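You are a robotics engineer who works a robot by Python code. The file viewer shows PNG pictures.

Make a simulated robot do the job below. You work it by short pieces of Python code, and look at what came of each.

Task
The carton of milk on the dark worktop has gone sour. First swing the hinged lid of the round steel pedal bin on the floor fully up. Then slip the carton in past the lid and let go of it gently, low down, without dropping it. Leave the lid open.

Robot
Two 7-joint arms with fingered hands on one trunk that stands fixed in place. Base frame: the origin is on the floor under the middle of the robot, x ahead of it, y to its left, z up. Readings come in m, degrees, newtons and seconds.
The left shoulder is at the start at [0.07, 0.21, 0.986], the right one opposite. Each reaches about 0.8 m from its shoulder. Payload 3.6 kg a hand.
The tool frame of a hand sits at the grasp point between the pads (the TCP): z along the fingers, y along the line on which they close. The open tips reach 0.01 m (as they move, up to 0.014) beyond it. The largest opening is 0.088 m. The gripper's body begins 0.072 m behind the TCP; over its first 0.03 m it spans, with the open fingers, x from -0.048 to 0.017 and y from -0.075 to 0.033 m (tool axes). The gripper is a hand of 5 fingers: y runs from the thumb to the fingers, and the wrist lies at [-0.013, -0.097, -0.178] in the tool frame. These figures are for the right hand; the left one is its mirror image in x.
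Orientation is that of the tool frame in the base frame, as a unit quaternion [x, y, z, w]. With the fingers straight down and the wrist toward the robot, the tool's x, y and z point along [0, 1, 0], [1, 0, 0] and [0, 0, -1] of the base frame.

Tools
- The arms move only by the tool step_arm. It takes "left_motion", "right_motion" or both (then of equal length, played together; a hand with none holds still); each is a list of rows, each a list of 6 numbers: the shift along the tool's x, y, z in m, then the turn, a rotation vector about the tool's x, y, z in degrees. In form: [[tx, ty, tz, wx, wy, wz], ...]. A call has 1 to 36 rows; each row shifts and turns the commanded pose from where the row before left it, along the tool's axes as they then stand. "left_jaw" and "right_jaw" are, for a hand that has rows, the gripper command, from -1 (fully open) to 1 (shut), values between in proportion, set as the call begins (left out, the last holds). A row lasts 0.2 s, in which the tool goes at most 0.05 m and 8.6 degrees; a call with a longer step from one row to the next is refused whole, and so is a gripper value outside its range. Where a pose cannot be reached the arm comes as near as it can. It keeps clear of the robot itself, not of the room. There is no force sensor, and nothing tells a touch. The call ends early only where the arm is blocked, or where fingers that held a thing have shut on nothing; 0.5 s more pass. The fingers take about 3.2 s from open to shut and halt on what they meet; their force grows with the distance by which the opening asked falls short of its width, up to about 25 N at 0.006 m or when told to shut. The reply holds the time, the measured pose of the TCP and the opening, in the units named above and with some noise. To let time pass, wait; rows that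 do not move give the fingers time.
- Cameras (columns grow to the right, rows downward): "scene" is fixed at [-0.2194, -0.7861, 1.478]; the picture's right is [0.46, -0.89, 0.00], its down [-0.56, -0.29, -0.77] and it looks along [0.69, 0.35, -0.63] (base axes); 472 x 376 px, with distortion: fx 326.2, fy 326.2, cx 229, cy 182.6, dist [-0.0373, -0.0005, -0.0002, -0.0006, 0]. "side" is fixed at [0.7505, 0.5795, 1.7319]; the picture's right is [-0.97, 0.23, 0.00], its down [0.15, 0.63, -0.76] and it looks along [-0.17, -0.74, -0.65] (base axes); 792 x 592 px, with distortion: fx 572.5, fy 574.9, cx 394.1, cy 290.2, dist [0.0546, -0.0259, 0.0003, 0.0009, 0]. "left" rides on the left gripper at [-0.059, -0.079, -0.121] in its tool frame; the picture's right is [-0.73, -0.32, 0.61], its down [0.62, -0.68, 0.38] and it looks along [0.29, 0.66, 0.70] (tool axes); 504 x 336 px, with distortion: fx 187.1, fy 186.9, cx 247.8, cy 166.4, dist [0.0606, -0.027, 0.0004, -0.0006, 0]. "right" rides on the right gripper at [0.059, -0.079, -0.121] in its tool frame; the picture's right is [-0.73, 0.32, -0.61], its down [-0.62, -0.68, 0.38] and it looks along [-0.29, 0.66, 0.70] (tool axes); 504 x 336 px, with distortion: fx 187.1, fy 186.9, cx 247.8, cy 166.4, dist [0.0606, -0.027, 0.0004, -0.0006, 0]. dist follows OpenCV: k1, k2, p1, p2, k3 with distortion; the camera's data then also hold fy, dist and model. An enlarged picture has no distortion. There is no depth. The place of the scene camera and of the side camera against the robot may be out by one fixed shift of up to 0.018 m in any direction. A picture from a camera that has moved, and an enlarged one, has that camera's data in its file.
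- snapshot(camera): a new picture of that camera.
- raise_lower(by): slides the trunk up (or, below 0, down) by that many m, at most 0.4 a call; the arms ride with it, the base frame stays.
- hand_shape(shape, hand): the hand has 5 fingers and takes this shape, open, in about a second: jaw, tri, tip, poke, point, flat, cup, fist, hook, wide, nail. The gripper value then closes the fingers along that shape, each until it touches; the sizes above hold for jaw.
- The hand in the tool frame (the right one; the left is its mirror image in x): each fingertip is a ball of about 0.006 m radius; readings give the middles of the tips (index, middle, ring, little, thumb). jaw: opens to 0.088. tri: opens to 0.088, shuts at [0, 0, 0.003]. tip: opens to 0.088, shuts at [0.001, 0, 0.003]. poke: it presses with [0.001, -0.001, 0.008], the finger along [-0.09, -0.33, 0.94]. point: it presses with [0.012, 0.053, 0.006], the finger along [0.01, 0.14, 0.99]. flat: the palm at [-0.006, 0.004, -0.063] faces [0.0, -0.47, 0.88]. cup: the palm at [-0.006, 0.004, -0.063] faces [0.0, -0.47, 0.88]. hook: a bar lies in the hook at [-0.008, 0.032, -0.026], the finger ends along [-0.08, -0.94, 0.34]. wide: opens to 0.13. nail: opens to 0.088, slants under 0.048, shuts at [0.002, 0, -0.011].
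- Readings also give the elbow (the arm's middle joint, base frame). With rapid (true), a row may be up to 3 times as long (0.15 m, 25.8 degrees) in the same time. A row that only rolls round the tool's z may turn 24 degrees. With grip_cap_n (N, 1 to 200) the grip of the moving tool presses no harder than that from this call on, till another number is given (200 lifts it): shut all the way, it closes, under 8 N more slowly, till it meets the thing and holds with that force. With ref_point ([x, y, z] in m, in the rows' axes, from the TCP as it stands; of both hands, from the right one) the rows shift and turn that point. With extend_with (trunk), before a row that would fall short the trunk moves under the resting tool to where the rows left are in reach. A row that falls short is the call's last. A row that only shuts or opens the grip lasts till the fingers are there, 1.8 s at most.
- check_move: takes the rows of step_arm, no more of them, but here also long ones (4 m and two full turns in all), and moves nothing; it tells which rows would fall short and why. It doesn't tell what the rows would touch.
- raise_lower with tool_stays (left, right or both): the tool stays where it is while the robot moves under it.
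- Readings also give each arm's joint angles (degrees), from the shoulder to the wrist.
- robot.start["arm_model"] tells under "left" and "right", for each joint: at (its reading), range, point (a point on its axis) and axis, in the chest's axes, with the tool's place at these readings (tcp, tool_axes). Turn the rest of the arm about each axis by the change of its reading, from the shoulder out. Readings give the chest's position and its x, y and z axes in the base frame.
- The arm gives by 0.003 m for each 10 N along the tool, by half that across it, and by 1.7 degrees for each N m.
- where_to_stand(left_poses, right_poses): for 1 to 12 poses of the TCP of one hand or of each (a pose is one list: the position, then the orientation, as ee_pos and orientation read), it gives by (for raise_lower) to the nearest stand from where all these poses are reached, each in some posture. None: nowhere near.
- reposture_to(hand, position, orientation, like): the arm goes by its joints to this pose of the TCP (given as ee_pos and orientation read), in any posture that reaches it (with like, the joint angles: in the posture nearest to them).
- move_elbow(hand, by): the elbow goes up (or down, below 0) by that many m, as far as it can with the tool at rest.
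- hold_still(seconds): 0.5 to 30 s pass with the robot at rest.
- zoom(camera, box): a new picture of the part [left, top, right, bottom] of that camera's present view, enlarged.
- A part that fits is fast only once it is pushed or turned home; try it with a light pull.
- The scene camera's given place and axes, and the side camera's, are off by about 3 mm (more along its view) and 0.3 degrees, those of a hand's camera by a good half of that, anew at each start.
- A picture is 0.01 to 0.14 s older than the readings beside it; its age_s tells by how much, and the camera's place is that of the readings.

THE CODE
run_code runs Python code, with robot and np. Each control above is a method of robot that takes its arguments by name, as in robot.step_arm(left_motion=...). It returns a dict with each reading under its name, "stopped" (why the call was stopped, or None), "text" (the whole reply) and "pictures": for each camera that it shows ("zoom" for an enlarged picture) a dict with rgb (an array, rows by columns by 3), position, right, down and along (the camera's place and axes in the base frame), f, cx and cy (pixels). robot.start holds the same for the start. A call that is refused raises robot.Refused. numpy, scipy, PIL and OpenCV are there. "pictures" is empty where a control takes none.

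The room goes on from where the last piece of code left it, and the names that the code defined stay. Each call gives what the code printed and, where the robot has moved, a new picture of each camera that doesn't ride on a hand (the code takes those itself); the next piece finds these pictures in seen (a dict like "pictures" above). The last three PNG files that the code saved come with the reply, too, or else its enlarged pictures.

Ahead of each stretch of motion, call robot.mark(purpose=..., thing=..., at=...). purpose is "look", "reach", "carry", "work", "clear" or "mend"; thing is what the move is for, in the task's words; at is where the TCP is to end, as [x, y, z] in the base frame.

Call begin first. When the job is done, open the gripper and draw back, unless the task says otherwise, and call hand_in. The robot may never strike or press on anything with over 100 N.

Request:
begin()

```text
The code runs in /workdir/runs/start0.
time_s: 0.0
left_ee_pos: [0.4477, -0.0214, 1.2167]
left_orientation: [0.707, 0.707, 0.001, 0.0]
left_width: 0.0874
left_shape: jaw
left_fingertips: [[-0.0049, 0.0489, 0.0021], [0.0094, 0.0499, 0.003], [0.0231, 0.0496, 0.0004], [0.0359, 0.048, -0.0158], [0.0001, -0.0504, 0.0011]]
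left_joint angles: [166.8, -1.0, -130.4, 63.0, 144.2, -80.7, 44.0]
left_elbow: [0.1603, 0.1824, 1.2823]
right_ee_pos: [0.3738, -0.4278, 1.1358]
right_orientation: [0.707, 0.707, 0.0, -0.001]
right_width: 0.0877
right_shape: jaw
right_fingertips: [[0.0053, 0.0484, 0.0011], [-0.0091, 0.0504, 0.0036], [-0.0228, 0.0502, -0.0001], [-0.036, 0.0481, -0.0162], [0.0005, -0.0501, 0.0005]]
right_joint angles: [22.9, 125.7, 8.8, 94.0, 124.3, -80.8, 8.4]
right_elbow: [0.0257, -0.4595, 1.1648]
trunk travel left (down, up): [-0.521, 0.419]
chest position: [0.0011, -0.0012, 0.9856]
chest axes: [[1.0, 0.0, -0.0014], [0.0, 1.0, 0.0016], [0.0014, -0.0016, 1.0]]
at 0 s; pictures: scene, side
```

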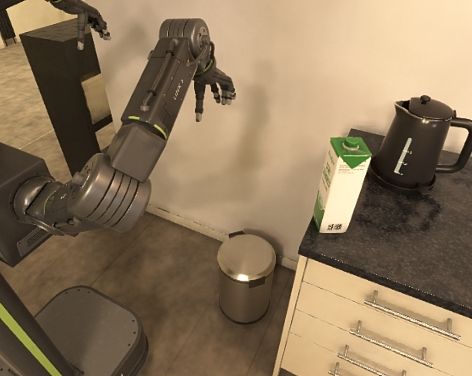

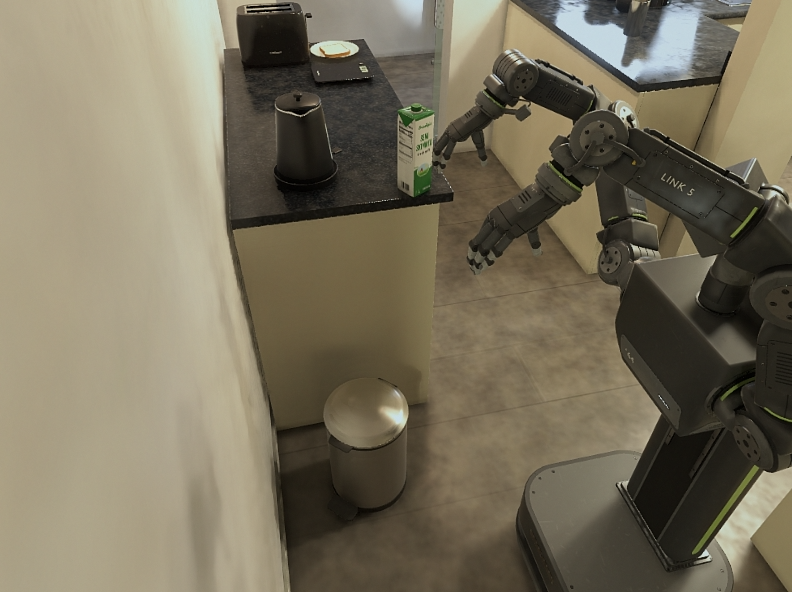

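```python
from PIL import Image
import cv2, json
print(robot.start.keys())
print(robot.start['arm_model'])
for k,p in robot.start['pictures'].items():
    print(k,{a:b for a,b in p.items() if a!='rgb'})
z1=robot.zoom(camera='scene',box=[200,215,300,335])
z2=robot.zoom(camera='side',box=[300,360,440,540])
z3=robot.zoom(camera='side',box=[370,90,470,210])
for z in (z1,z2,z3):
    print({a:(b if a!='rgb' else b.shape) for a,b in z['pictures']['zoom'].items()})
```

```text
dict_keys(['stopped', 'text', 'time_s', 'left_ee_pos', 'left_orientation', 'left_width', 'left_shape', 'left_fingertips', 'left_joint angles', 'left_elbow', 'right_ee_pos', 'right_orientation', 'right_width', 'right_shape', 'right_fingertips', 'right_joint angles', 'right_elbow', 'trunk travel left (down, up)', 'chest position', 'chest axes', 'pictures', 'arm_model'])
{'left': {'at': [166.82, -0.97, -130.45, 62.97, 144.2, -80.74, 44.0], 'range': [[-66.0, 170.0], [-23.0, 147.0], [-147.0, 147.0], [2.0, 144.0], [-164.0, 164.0], [-81.0, 81.0], [-172.0, 172.0]], 'point': [[0.0686, 0.144, 0.0], [0.0686, 0.2119, -0.0001], [0.0895, 0.2105, 0.0895], [0.1565, 0.1851, 0.294], [0.2158, 0.1309, 0.3495], [0.3472, -0.0047, 0.4092], [0.3804, -0.0048, 0.3654]], 'axis': [[0.0, -1.0, 0.0016], [-0.974, 0.0004, 0.2266], [-0.2266, 0.0153, -0.9739], [0.7437, 0.6484, -0.1629], [-0.6632, 0.6849, -0.3017], [-0.554, -0.7203, -0.4174], [-0.6034, 0.0019, 0.7975]], 'slides': [False, False, False, False, False, False, False], 'tcp': [0.4444, -0.0177, 0.2316], 'tool_axes': [[0.0, 1.0, -0.0024], [1.0, 0.0, 0.002], [0.002, -0.0024, -1.0]]}, 'right': {'at': [22.89, 125.71, 8.78, 93.97, 124.29, -80.8, 8.41], 'range': [[-66.0, 170.0], [-23.0, 147.0], [-147.0, 147.0], [2.0, 144.0], [-164.0, 164.0], [-81.0, 81.0], [-172.0, 172.0]], 'point': [[0.0686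, -0.1407, 0.0005], [0.0686, -0.2087, 0.0006], [0.0477, -0.2833, 0.0502], [0.0238, -0.4549, 0.1804], [0.1005, -0.4647, 0.24], [0.2738, -0.4358, 0.3314], [0.307, -0.4359, 0.2875]], 'axis': [[0.0, -1.0, 0.0016], [-0.9207, -0.0006, -0.3903], [-0.2278, -0.8111, 0.5387], [-0.4537, 0.578, 0.6783], [0.8752, 0.1458, 0.4612], [0.1171, -0.989, 0.0905], [0.6032, -0.0016, -0.7976]], 'slides': [False, False, False, False, False, False, False], 'tcp': [0.371, -0.4235, 0.1537], 'tool_axes': [[-0.0005, 1.0, -0.0023], [1.0, 0.0005, 0.0017], [0.0017, -0.0023, -1.0]]}}
scene {'position': array([-0.2194, -0.7861,  1.478 ]), 'right': array([ 0.4563, -0.8898,  0.    ]), 'down': array([-0.5626, -0.2885, -0.7748]), 'along': array([ 0.6894,  0.3535, -0.6322]), 'f': 326.2, 'cx': 229.0, 'cy': 182.6, 'fy': 326.2, 'dist': array([-0.0373, -0.0005, -0.0002, -0.0006,  0.    ]), 'model': 'radial', 'age_s': 0.026}
right {'position': array([ 0.2943, -0.3699,  1.2573]), 'right': array([ 0.324 , -0.7265,  0.606 ]), 'down': array([-0.6813, -0.6236, -0.3833]), 'along': array([ 0.6564, -0.2886, -0.697 ]), 'f': 187.1, 'cx': 247.8, 'cy': 166.4, 'fy': 186.9, 'dist': array([ 0.0606, -0.027 ,  0.0004, -0.0006,  0.    ]), 'model': 'radial', 'age_s': 0.024}
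left {'position': array([ 0.3681, -0.0806,  1.3375]), 'right': array([-0.3244, -0.7245, -0.6082]), 'down': array([-0.6813,  0.6249, -0.3811]), 'along': array([ 0.6562,  0.2907, -0.6963]), 'f': 187.1, 'cx': 247.8, 'cy': 166.4, 'fy': 186.9, 'dist': array([ 0.0606, -0.027 ,  0.0004, -0.0006,  0.    ]), 'model': 'radial', 'age_s': 0.032}
side {'position': array([0.7505, 0.5795, 1.7319]), 'right': array([-0.9734,  0.2292,  0.    ]), 'down': array([ 0.1495,  0.6348, -0.758 ]), 'along': array([-0.1737, -0.7379, -0.6522]), 'f': 572.5, 'cx': 394.1, 'cy': 290.2, 'fy': 574.9, 'dist': array([ 0.0546, -0.0259,  0.0003,  0.0009,  0.    ]), 'model': 'radial', 'age_s': 0.032}
{'position': array([-0.2194, -0.7861,  1.478 ]), 'right': array([ 0.4563, -0.8898,  0.    ]), 'down': array([-0.5626, -0.2885, -0.7748]), 'along': array([ 0.6894,  0.3535, -0.6322]), 'f': 1009.6, 'cx': 169.9, 'cy': -100.6, 'age_s': 0.026, 'rgb': (376, 472, 3)}
{'position': array([0.7505, 0.5795, 1.7319]), 'right': array([-0.9734,  0.2292,  0.    ]), 'down': array([ 0.1495,  0.6348, -0.758 ]), 'along': array([-0.1737, -0.7379, -0.6522]), 'f': 1900.5, 'cx': 475.8, 'cy': -230.4, 'age_s': 0.032, 'rgb': (588, 792, 3)}
{'position': array([0.7505, 0.5795, 1.7319]), 'right': array([-0.9734,  0.2292,  0.    ]), 'down': array([ 0.1495,  0.6348, -0.758 ]), 'along': array([-0.1737, -0.7379, -0.6522]), 'f': 2839.7, 'cx': 267.8, 'cy': 982.9, 'age_s': 0.032, 'rgb': (588, 792, 3)}
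at 0 s; pictures: 002_zoom.png, 003_zoom.png, 004_zoom.png
```

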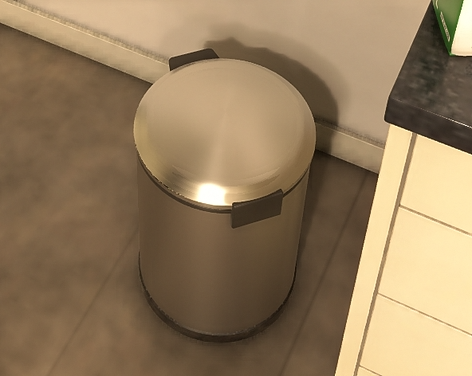

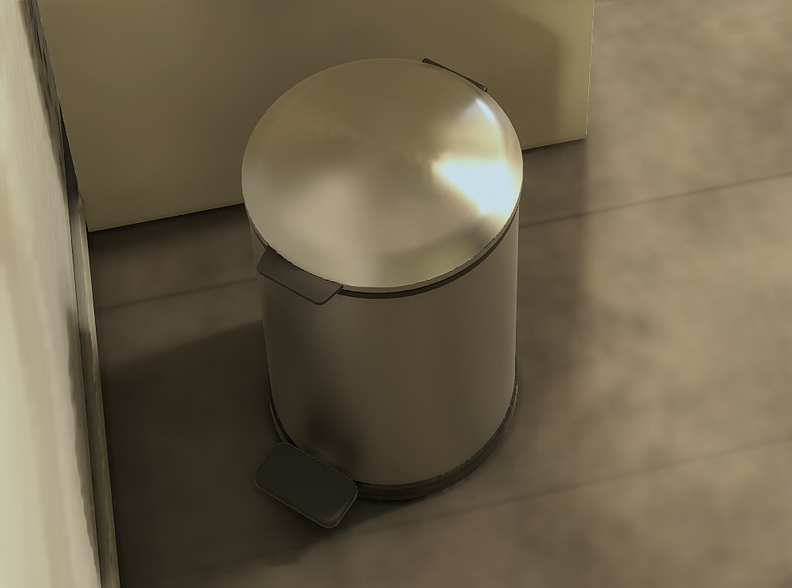

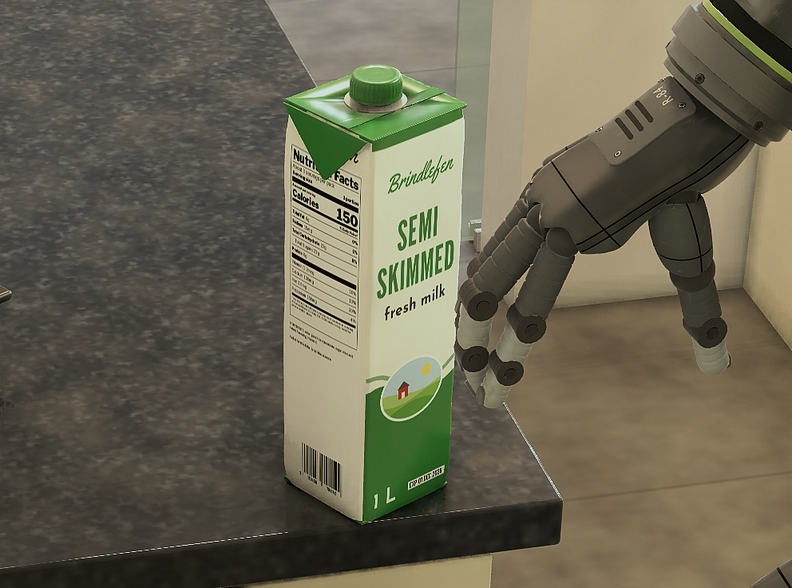

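```python
Z={}
Z['sb']=z1['pictures']['zoom'];Z['db']=z2['pictures']['zoom'];Z['dc']=z3['pictures']['zoom']
def zm(cam,box,key,scale=1):
    p=robot.zoom(camera=cam,box=box)['pictures']['zoom'];Z[key]=p
    im=Image.fromarray(p['rgb'])
    if scale!=1: im=im.resize((im.width*scale,im.height*scale),Image.LANCZOS)
    im.save(key+'.png');return p
zm('scene',[300,125,390,245],'sc',2)
zm('scene',[210,225,286,295],'sl',2)
zm('side',[315,368,420,460],'dl',1)
```

```text
at 0 s; pictures: sc.png, sl.png, dl.png
```

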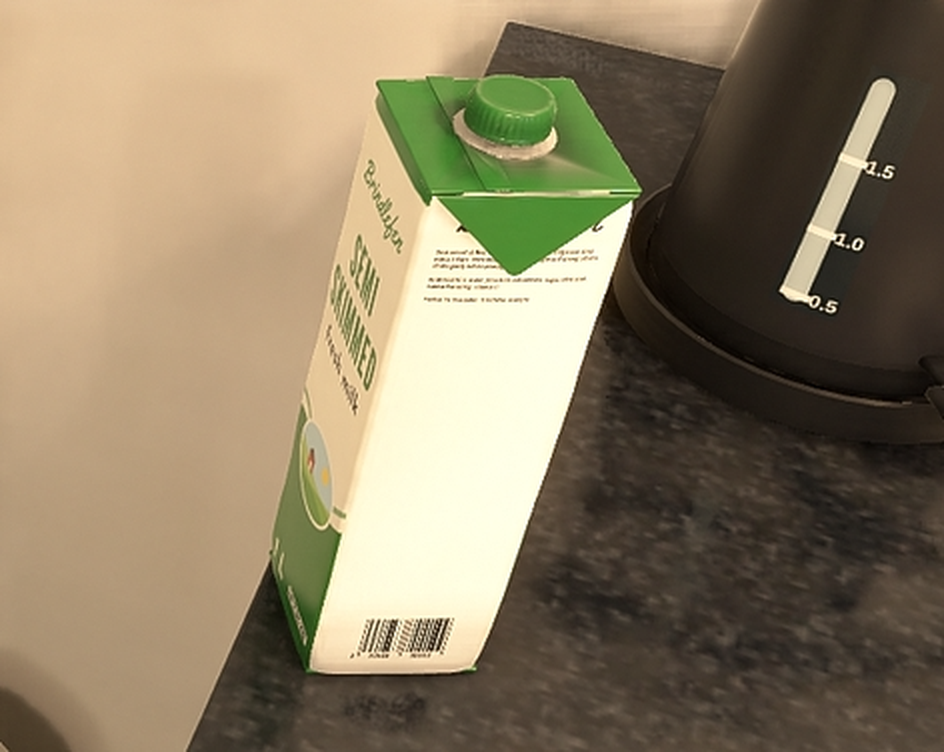

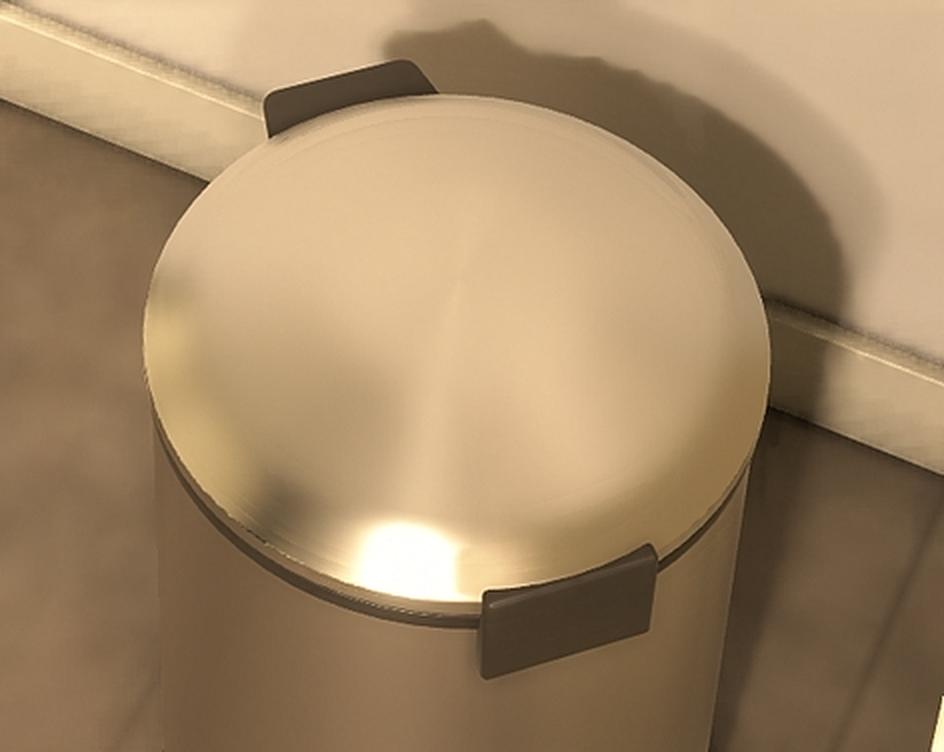

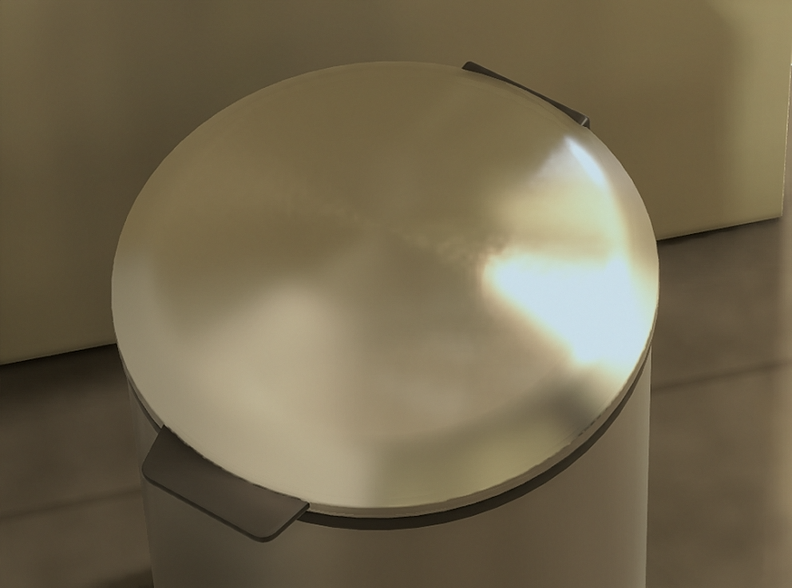

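```python
for c in ('left','right'):
    p=robot.start['pictures'][c]
    Image.fromarray(p['rgb']).resize((1008,672),Image.LANCZOS).save(c+'0.png')
```

```text
at 0 s; pictures: left0.png, right0.png
```

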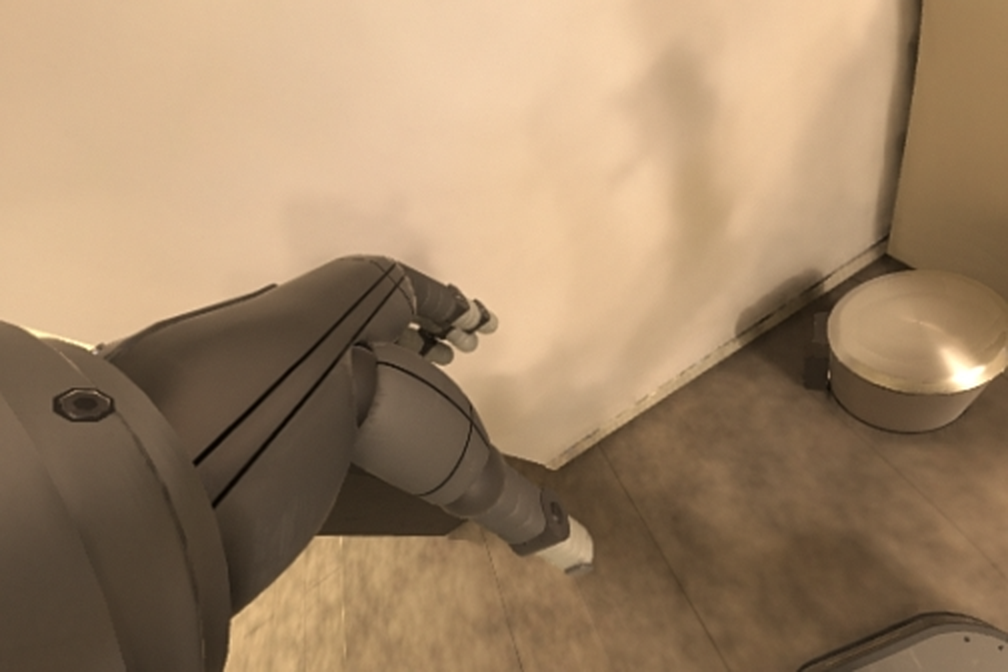

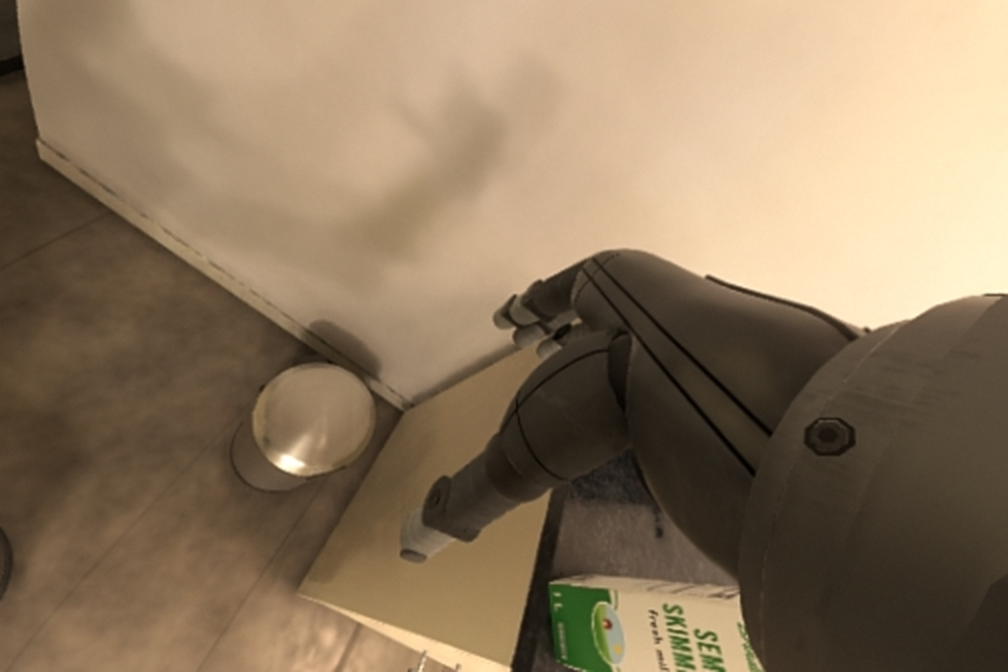

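```python
from scipy.spatial.transform import Rotation as Rot, Slerp
np.set_printoptions(precision=4,suppress=True,linewidth=160)
def ray(p,u,v,s=1):
    u=(u+.5)/s-.5;v=(v+.5)/s-.5
    fx=p['f'];fy=p.get('fy',fx)
    if p.get('dist') is not None:
        K=np.array([[fx,0,p['cx']],[0,fy,p['cy']],[0,0,1.]])
        x,y=cv2.undistortPoints(np.array([[[u,v]]],float),K,np.array(p['dist'],float))[0,0]
    else: x,y=(u-p['cx'])/fx,(v-p['cy'])/fy
    d=np.array(p['right'])*x+np.array(p['down'])*y+np.array(p['along'])
    return np.array(p['position']),d/np.linalg.norm(d)
def tri(*rs):
    A=np.zeros((3,3));b=np.zeros(3)
    for o,d in rs:
        M=np.eye(3)-np.outer(d,d);A+=M;b+=M@o
    X=np.linalg.solve(A,b)
    return X,[round(float(np.linalg.norm(np.cross(X-o,d))),4) for o,d in rs]
def onz(r,z):
    o,d=r;return o+d*(z-o[2])/d[2]
def proj(p,X,s=1):
    X=np.atleast_2d(X)-np.array(p['position'])
    c=np.stack([X@p['right'],X@p['down'],X@p['along']],1)
    fx=p['f'];fy=p.get('fy',fx)
    K=np.array([[fx,0,p['cx']],[0,fy,p['cy']],[0,0,1.]])
    d=np.array(p['dist'],float) if p.get('dist') is not None else np.zeros(5)
    uv=cv2.projectPoints(c,np.zeros(3),np.zeros(3),K,d)[0][:,0]
    return (uv+.5)*s-.5
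pairs={
'tabL(outer,-x)':((262,94),(264,544)),
'tabR(outer,+x)':((410,57),(139,473)),
'hinge +x top':((653,546),(467,62)),
'hinge -x top':((486,595),(588,118)),
}
for k,(a,b) in pairs.items(): print(k,*tri(ray(Z['sl'],*a,2),ray(Z['dl'],*b)))
pairs={
'cap':((511,95),(376,76)),
'top front-left':((377,81),(371,141)),
'top front right':((430,194),(467,104)),
'top back left':((572,79),(284,101)),
'bot front right':((308,672),(447,483)),
'bot front left':((272,570),(364,524)),
}
for k,(a,b) in pairs.items(): print(k,*tri(ray(Z['sc'],*a,2),ray(Z['dc'],*b)))
S=robot.start['pictures']
print('worktop corner',tri(ray(Z['sb'],388,98),ray(Z['dc'],562,500)))
print('cab floor corner',onz(ray(Z['db'],587,138),0),onz(ray(Z['db'],88,232),0))
print('wall base',onz(ray(Z['db'],120,587),0),onz(ray(Z['sb'],0,24),0),onz(ray(Z['sb'],378,173),0))
print('cab floor corner right cam',onz(ray(S['right'],300,594,2),0),onz(ray(S['right'],405,411,2),0))
```

```text
tabL(outer,-x) [ 0.6677 -0.33    0.3658] [0.0018, 0.0018]
tabR(outer,+x) [ 0.7147 -0.377   0.3665] [0.0017, 0.0017]
hinge +x top [ 0.529  -0.5647  0.3743] [0.0018, 0.0018]
hinge -x top [ 0.481  -0.5181  0.3747] [0.0015, 0.0015]
cap [ 0.379  -0.7524  1.1425] [0.0034, 0.0034]
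top front-left [ 0.3925 -0.7097  1.1283] [0.0033, 0.0033]
top front right [ 0.334  -0.7402  1.1285] [0.0035, 0.0035]
top back left [ 0.4234 -0.7668  1.128 ] [0.003, 0.003]
bot front right [ 0.3354 -0.7403  0.9099] [0.0025, 0.0025]
bot front left [ 0.3888 -0.7136  0.9055] [0.0042, 0.0042]
worktop corner (array([ 0.2767, -0.7116,  0.9074]), [0.0032, 0.0032])
cab floor corner [ 0.3134 -0.7239  0.    ] [ 0.8774 -0.7251  0.    ]
wall base [ 0.8794 -0.3195  0.    ] [0.8836 0.1635 0.    ] [ 0.888  -0.6248 -0.    ]
cab floor corner right cam [ 0.3251 -0.7094  0.    ] [ 0.8902 -0.6992  0.    ]
at 0 s; pictures: none, as the robot has not moved
```

```python
def pose(r,h): return np.array(r[h+'_ee_pos']),Rot.from_quat(r[h+'_orientation'])
def tips(r,h):
    p,R=pose(r,h);return p+R.apply(np.array(r[h+'_fingertips']))
from PIL import ImageDraw
def ov(p,pts,name,s=1,col=(255,0,0),rad=3):
    im=Image.fromarray(p['rgb']).resize((p['rgb'].shape[1]*s,p['rgb'].shape[0]*s),Image.LANCZOS)
    d=ImageDraw.Draw(im)
    for u,v in proj(p,pts,s): d.ellipse([u-rad,v-rad,u+rad,v+rad],outline=col)
    if name: im.save(name)
    return im
ims=[]
for cam in ('scene','side'):
    for h in ('left','right'):
        T=tips(robot.start,h);uv=proj(S[cam],T);c=(uv.max(0)+uv.min(0))/2;w=40 if cam=='scene' else 66
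        box=[int(max(0,c[0]-w)),int(max(0,c[1]-w*.75)),int(c[0]+w),int(c[1]+w*.75)]
        p=robot.zoom(camera=cam,box=box)['pictures']['zoom'];Z[cam+h]=p
        ims.append(ov(p,T,None,2 if cam=='scene' else 1))
        print(cam,h,proj(p,T,2 if cam=='scene' else 1))
W=Image.new('RGB',(1888,752));W.paste(ims[0],(0,0));W.paste(ims[1],(944,0));W.save('a.png')
W=Image.new('RGB',(1584,592));W.paste(ims[2],(0,0));W.paste(ims[3],(792,0));W.save('b.png')
```

```text
scene left [[648.6485 377.9446]
 [609.4413 373.2997]
 [565.319  355.6646]
 [506.2827 282.2249]
 [325.9717 478.9332]]
scene right [[499.7759 296.0058]
 [566.3143 317.7071]
 [625.1509 314.7525]
 [679.0416 256.7768]
 [267.9425 501.4252]]
side left [[207.515  284.9883]
 [222.6767 324.7484]
 [243.9657 351.7317]
 [275.6573 331.0444]
 [597.833  236.8554]]
side right [[280.7444 344.5246]
 [263.1498 331.3827]
 [253.1983 303.0241]
 [250.4006 243.3571]
 [545.8311 303.6606]]
at 0 s; pictures: a.png, b.png
```

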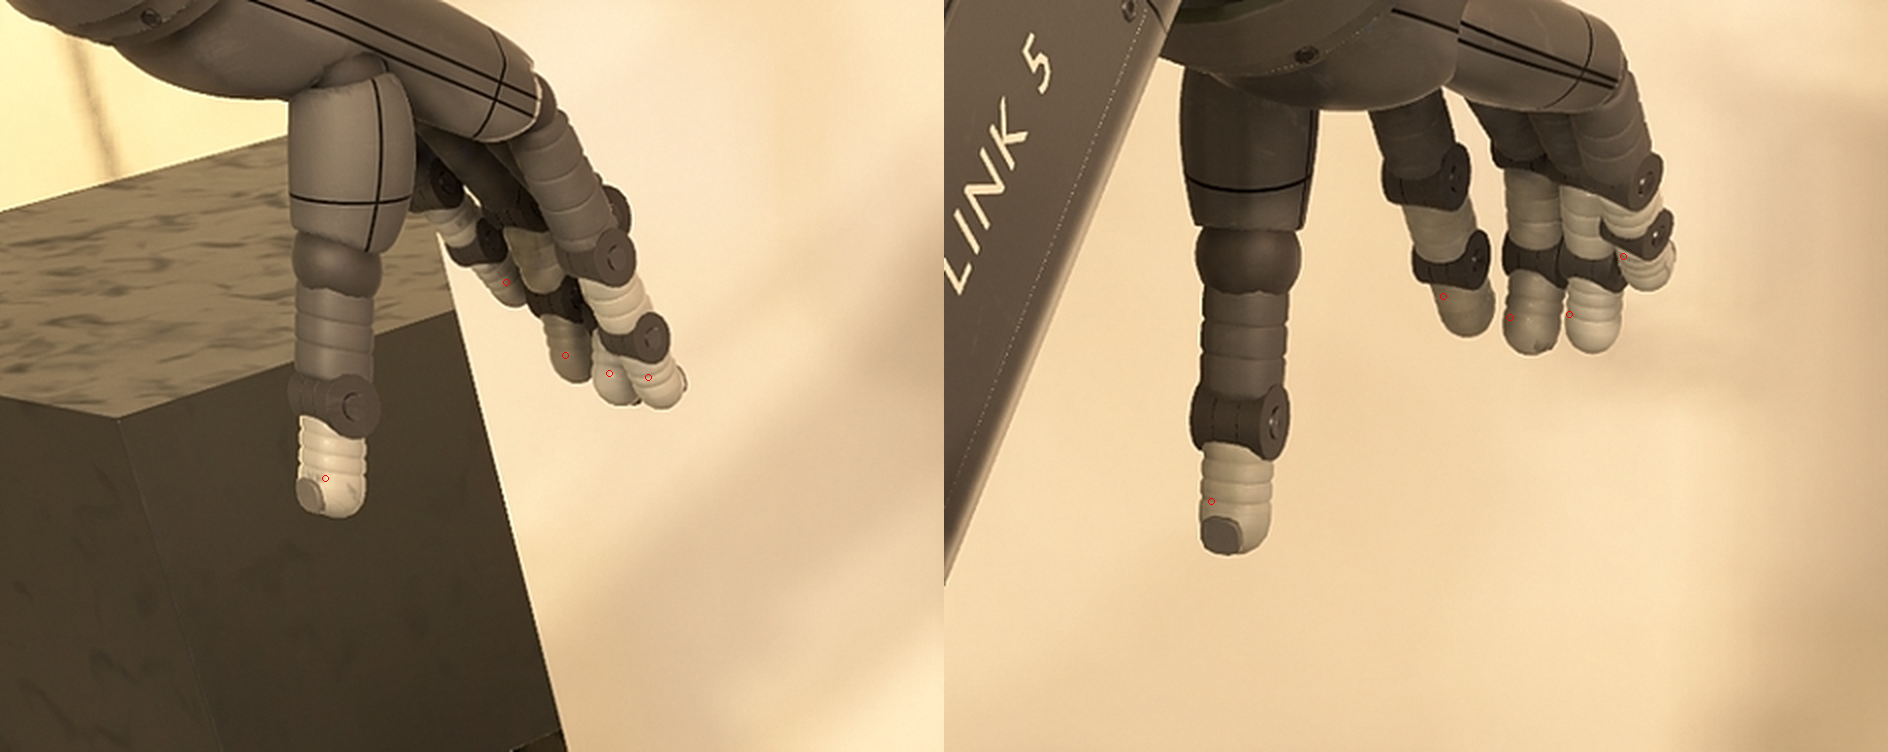

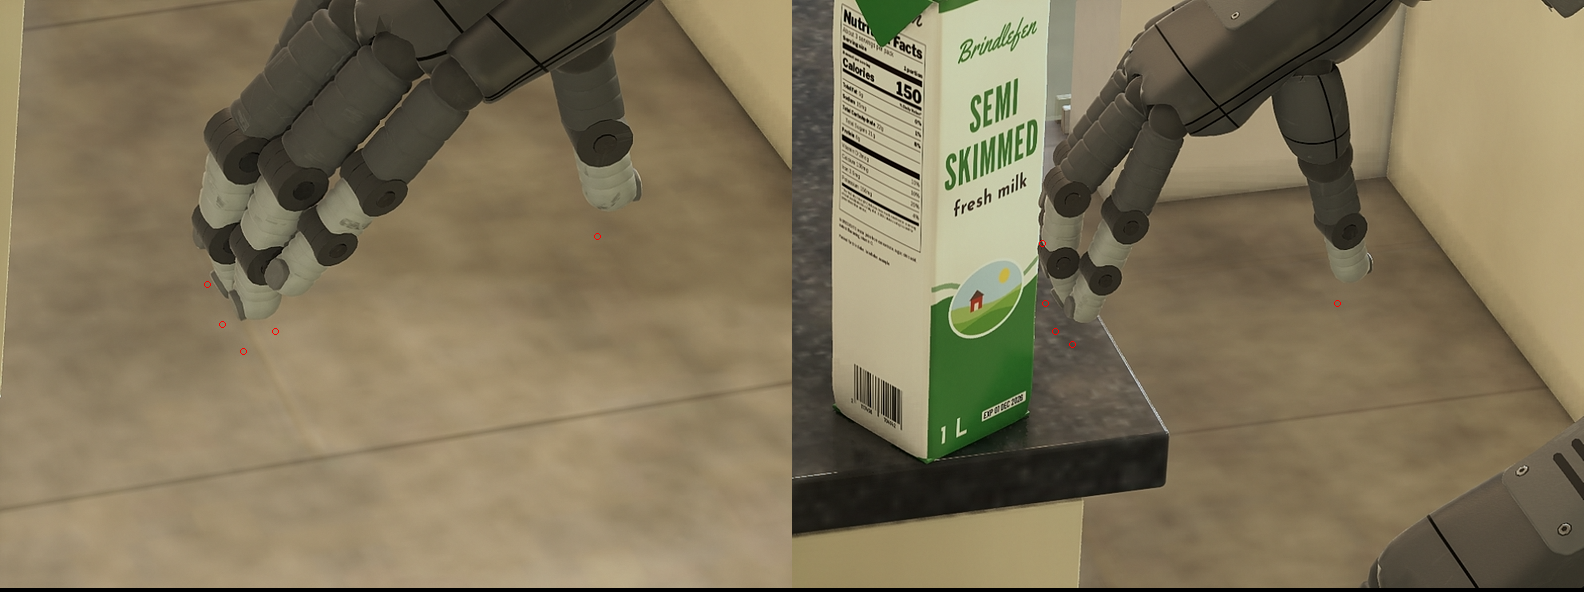

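```python
TL=tips(robot.start,'left');TR=tips(robot.start,'right')
obs=[('sceneleft',2,(332,489),TL[4]),('sceneleft',2,(662,385),TL[0]),('sceneleft',2,(617,382),TL[1]),('sceneleft',2,(572,362),TL[2]),
('sceneright',2,(292,521),TR[4]),('sceneright',2,(523,312),TR[0]),('sceneright',2,(587,330),TR[1]),('sceneright',2,(650,328),TR[2]),('sceneright',2,(703,268),TR[3]),
('sideleft',1,(610,184),TL[4]),('sideleft',1,(258,297),TL[2]),('sideleft',1,(290,273),TL[3]),('sideright',1,(558,263),TR[4]),('sideright',1,(291,304),TR[0])]
print(tri(ray(Z['sceneleft'],332,489,2),ray(Z['sideleft'],610,184))[0]-TL[4])
print(tri(ray(Z['sceneright'],292,521,2),ray(Z['sideright'],558,263))[0]-TR[4])
print(tri(ray(Z['sceneright'],523,312,2),ray(Z['sideright'],291,304))[0]-TR[0])
from scipy.optimize import least_squares
pp=[(('sl',2,(262,94)),('dl',1,(264,544))),(('sl',2,(410,57)),('dl',1,(139,473))),(('sl',2,(653,546)),('dl',1,(467,62))),(('sl',2,(486,595)),('dl',1,(588,118)))]+[(('sc',2,a),('dc',1,b)) for a,b in pairs.values()]
def corr(p,x):
    i=0 if p['position'][0]<0 else 1
    q=dict(p);R=Rot.from_rotvec(x[3+6*i+3:3+6*i+6])
    q['position']=np.array(p['position'])+x[:3]+x[3+6*i:3+6*i+3]
    for k in ('right','down','along'): q[k]=R.apply(np.array(p[k]))
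    return q
def res(x):
    r=[]
    for k,s,uv,X in obs:
        o,d=ray(corr(Z[k],x),*uv,s);r+=list(np.cross(X-o,d)/0.0012)
    for (k,s,uv),(k2,s2,uv2) in pp:
        o,d=ray(corr(Z[k],x),*uv,s);o2,d2=ray(corr(Z[k2],x),*uv2,s2);n=np.cross(d,d2);r.append((o-o2)@n/np.linalg.norm(n)/0.0015)
    r+=list(x[:3]/0.015)
    for i in (0,1): r+=list(x[3+6*i:6+6*i]/0.003)+list(x[6+6*i:9+6*i]/np.radians(.25))
    return np.array(r)
sol=least_squares(res,np.zeros(15));CX=sol.x;print(CX,np.abs(sol.fun).max())
C=lambda p:corr(p,CX)
P={}
for k,(a,b) in {'tabL':((262,94),(264,544)),'tabR':((410,57),(139,473)),'hR':((653,546),(467,62)),'hL':((486,595),(588,118))}.items():
    P[k],e=tri(ray(C(Z['sl']),*a,2),ray(C(Z['dl']),*b));print(k,P[k],e)
for k,(a,b) in pairs.items():
    P[k],e=tri(ray(C(Z['sc']),*a,2),ray(C(Z['dc']),*b));print(k,P[k],e)
print('worktop corner',tri(ray(C(Z['sb']),388,98),ray(C(Z['dc']),562,500)))
print('cab floor corner',onz(ray(C(Z['db']),587,138),0),onz(ray(C(Z['db']),88,232),0))
print('wall base',onz(ray(C(Z['db']),120,587),0),onz(ray(C(Z['sb']),0,24),0),onz(ray(C(Z['sb']),378,173),0))
```

```text
[-0.0104 -0.0154  0.0028]
[-0.0106 -0.014   0.0058]
[-0.0093 -0.0131  0.0052]
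[ 0.006   0.0081 -0.0036  0.0004 -0.0004  0.0011  0.0017 -0.0006  0.0008 -0.0001  0.0008 -0.0012  0.0035 -0.0017 -0.0001] 1.8715171061697886
tabL [ 0.6771 -0.3167  0.3591] [0.0002, 0.0002]
tabR [ 0.7241 -0.3639  0.3599] [0.0001, 0.0001]
hR [ 0.5385 -0.5522  0.366 ] [0.0002, 0.0002]
hL [ 0.4904 -0.5054  0.3663] [0.0003, 0.0003]
cap [ 0.3877 -0.7418  1.1356] [0.0001, 0.0001]
top front-left [ 0.4013 -0.6988  1.1216] [0.0001, 0.0001]
top front right [ 0.3428 -0.7295  1.1214] [0.0001, 0.0001]
top back left [ 0.432  -0.7563  1.1212] [0.0005, 0.0005]
bot front right [ 0.3445 -0.7292  0.9019] [0.0003, 0.0003]
bot front left [ 0.3979 -0.7024  0.8978] [0.0014, 0.0014]
worktop corner (array([ 0.2858, -0.7004,  0.8991]), [0.0006, 0.0006])
cab floor corner [ 0.3247 -0.7015 -0.    ] [ 0.8854 -0.7034  0.    ]
wall base [ 0.8876 -0.3007  0.    ] [0.8899 0.1746 0.    ] [ 0.8939 -0.6138  0.    ]
at 0 s; pictures: none, as the robot has not moved
```

```python
ptsS=[(143,340),(160,250),(210,182),(655,175),(745,272),(771,360),(750,460),(400,607),(300,565),(200,490),(160,425),(690,536)]
ptsD=[(111,292),(130,210),(200,127),(659,270),(640,355),(560,450),(450,500),(370,508),(135,385),(630,175)]
def rs(x):
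    r=[]
    for k,s,pts in (('sl',2,ptsS),('dl',1,ptsD)):
        for uv in pts:
            X=onz(ray(C(Z[k]),*uv,s),x[2]);r.append(np.hypot(*(X[:2]-x[:2]))-x[3])
    return r
s=least_squares(rs,[.6,-.44,.36,.11],loss='soft_l1',f_scale=0.002);print(s.x,np.array(s.fun))
zm('side',[318,425,368,462],'dt',1)
zm('scene',[238,268,278,298],'sh',2)
p=robot.zoom(camera='left',box=[390,125,504,225])['pictures']['zoom'];Z['lb']=p
cen=s.x[:3];a=np.linspace(0,2*np.pi,24)
ov(p,np.vstack([np.stack([cen[0]+s.x[3]*np.cos(a),cen[1]+s.x[3]*np.sin(a),cen[2]+0*a],1),P['tabL'],P['tabR']]),'lb.png',2)
```

```text
[ 0.5987 -0.4441  0.3592  0.1246] [ 0.0003  0.0022  0.0024 -0.0053 -0.0024 -0.0004  0.0007  0.0027 -0.0009  0.0001  0.0001  0.0012  0.0005  0.0009  0.0002 -0.001  -0.0018 -0.0014 -0.0004
 -0.0005  0.0005 -0.0001]
at 0 s; pictures: dt.png, sh.png, lb.png
```

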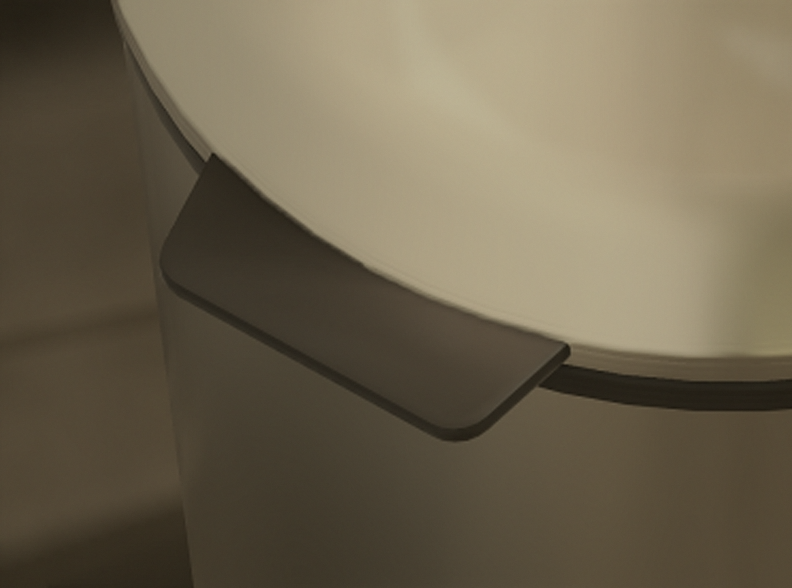

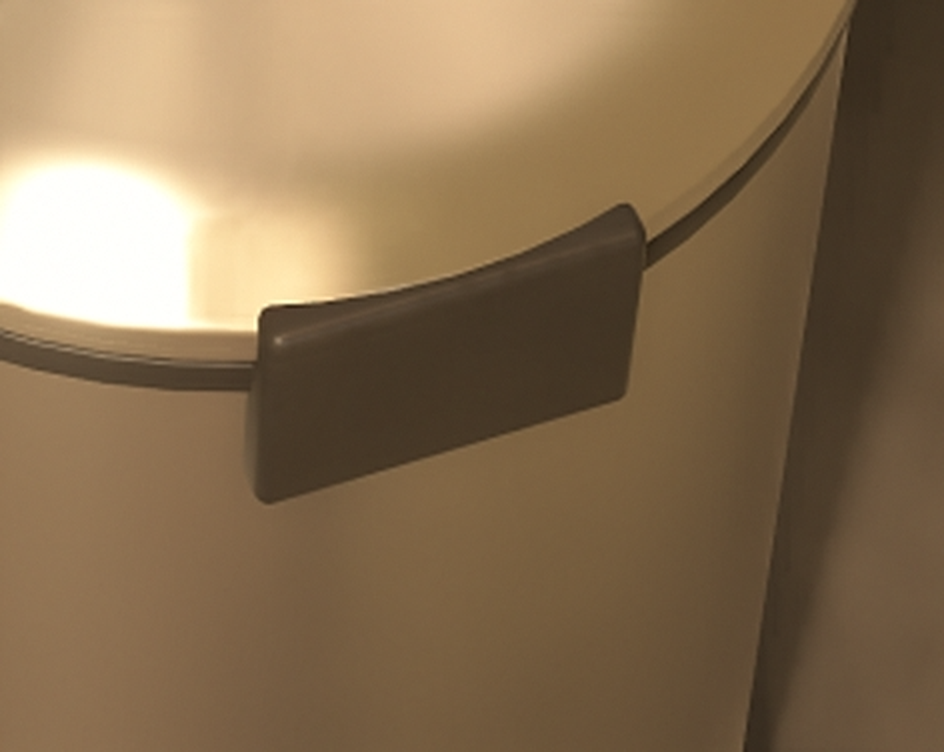

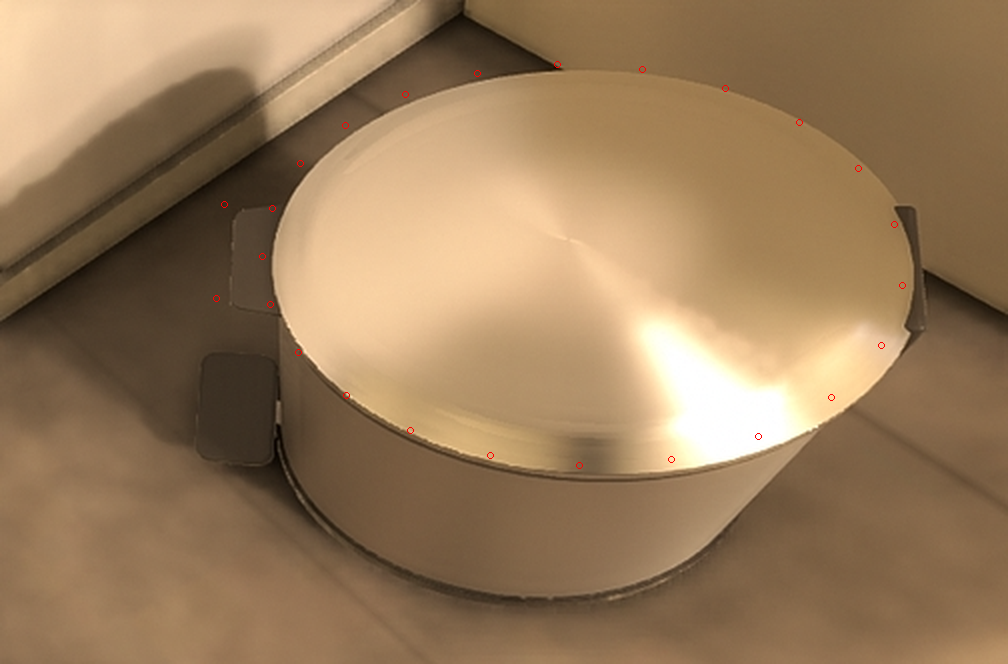

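```python
AM=robot.start['arm_model']['right']
at=np.array(AM['at']);PT=np.array(AM['point']);AX=np.array(AM['axis']);AX/=np.linalg.norm(AX,axis=1)[:,None];RG=np.array(AM['range'])
R0=Rot.from_matrix(np.array(AM['tool_axes']).T).as_matrix()
def rotm(a,t):
    K=np.array([[0,-a[2],a[1]],[a[2],0,-a[0]],[-a[1],a[0],0]]);return np.eye(3)+np.sin(t)*K+(1-np.cos(t))*K@K
def fk(q,cz):
    R=np.eye(3);t=np.array([0.001,-0.001,cz]);pts=[];ax=[]
    for i in range(7):
        pts.append(R@PT[i]+t);ax.append(R@AX[i])
        Ri=rotm(AX[i],np.radians(q[i]-at[i]));t=t+R@(PT[i]-Ri@PT[i]);R=R@Ri
    return R@np.array(AM['tcp'])+t,R@R0,np.array(pts),np.array(ax)
p,R,pts,ax=fk(at,0.9856);print(p,pts)
print(np.linalg.norm(pts[3]-pts[1]),np.linalg.norm(pts[5]-pts[3]))
pz=robot.zoom(camera='scene',box=[90,5,250,165])['pictures']['zoom'];Z['sarm']=pz;ov(C(pz),pts,'sarm.png',2)
pz=robot.zoom(camera='side',box=[425,35,625,185])['pictures']['zoom'];Z['darm']=pz;ov(C(pz),pts,'darm.png',2)
pz=robot.zoom(camera='side',box=[455,100,675,280])['pictures']['zoom'];Z['darm2']=pz;ov(C(pz),pts,'darm2.png',2)
print(Z['sarm']['f'],Z['darm']['f'],Z['darm2']['f'])
```

```text
[ 0.372  -0.4245  1.1393] [[ 0.0696 -0.1417  0.9861]
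 [ 0.0696 -0.2097  0.9862]
 [ 0.0487 -0.2843  1.0358]
 [ 0.0248 -0.4559  1.166 ]
 [ 0.1015 -0.4657  1.2256]
 [ 0.2748 -0.4368  1.317 ]
 [ 0.308  -0.4369  1.2731]]
0.30813879989381404 0.29268722213311604
752.2 2273.9 1888.4
at 0 s; pictures: sarm.png, darm.png, darm2.png
```

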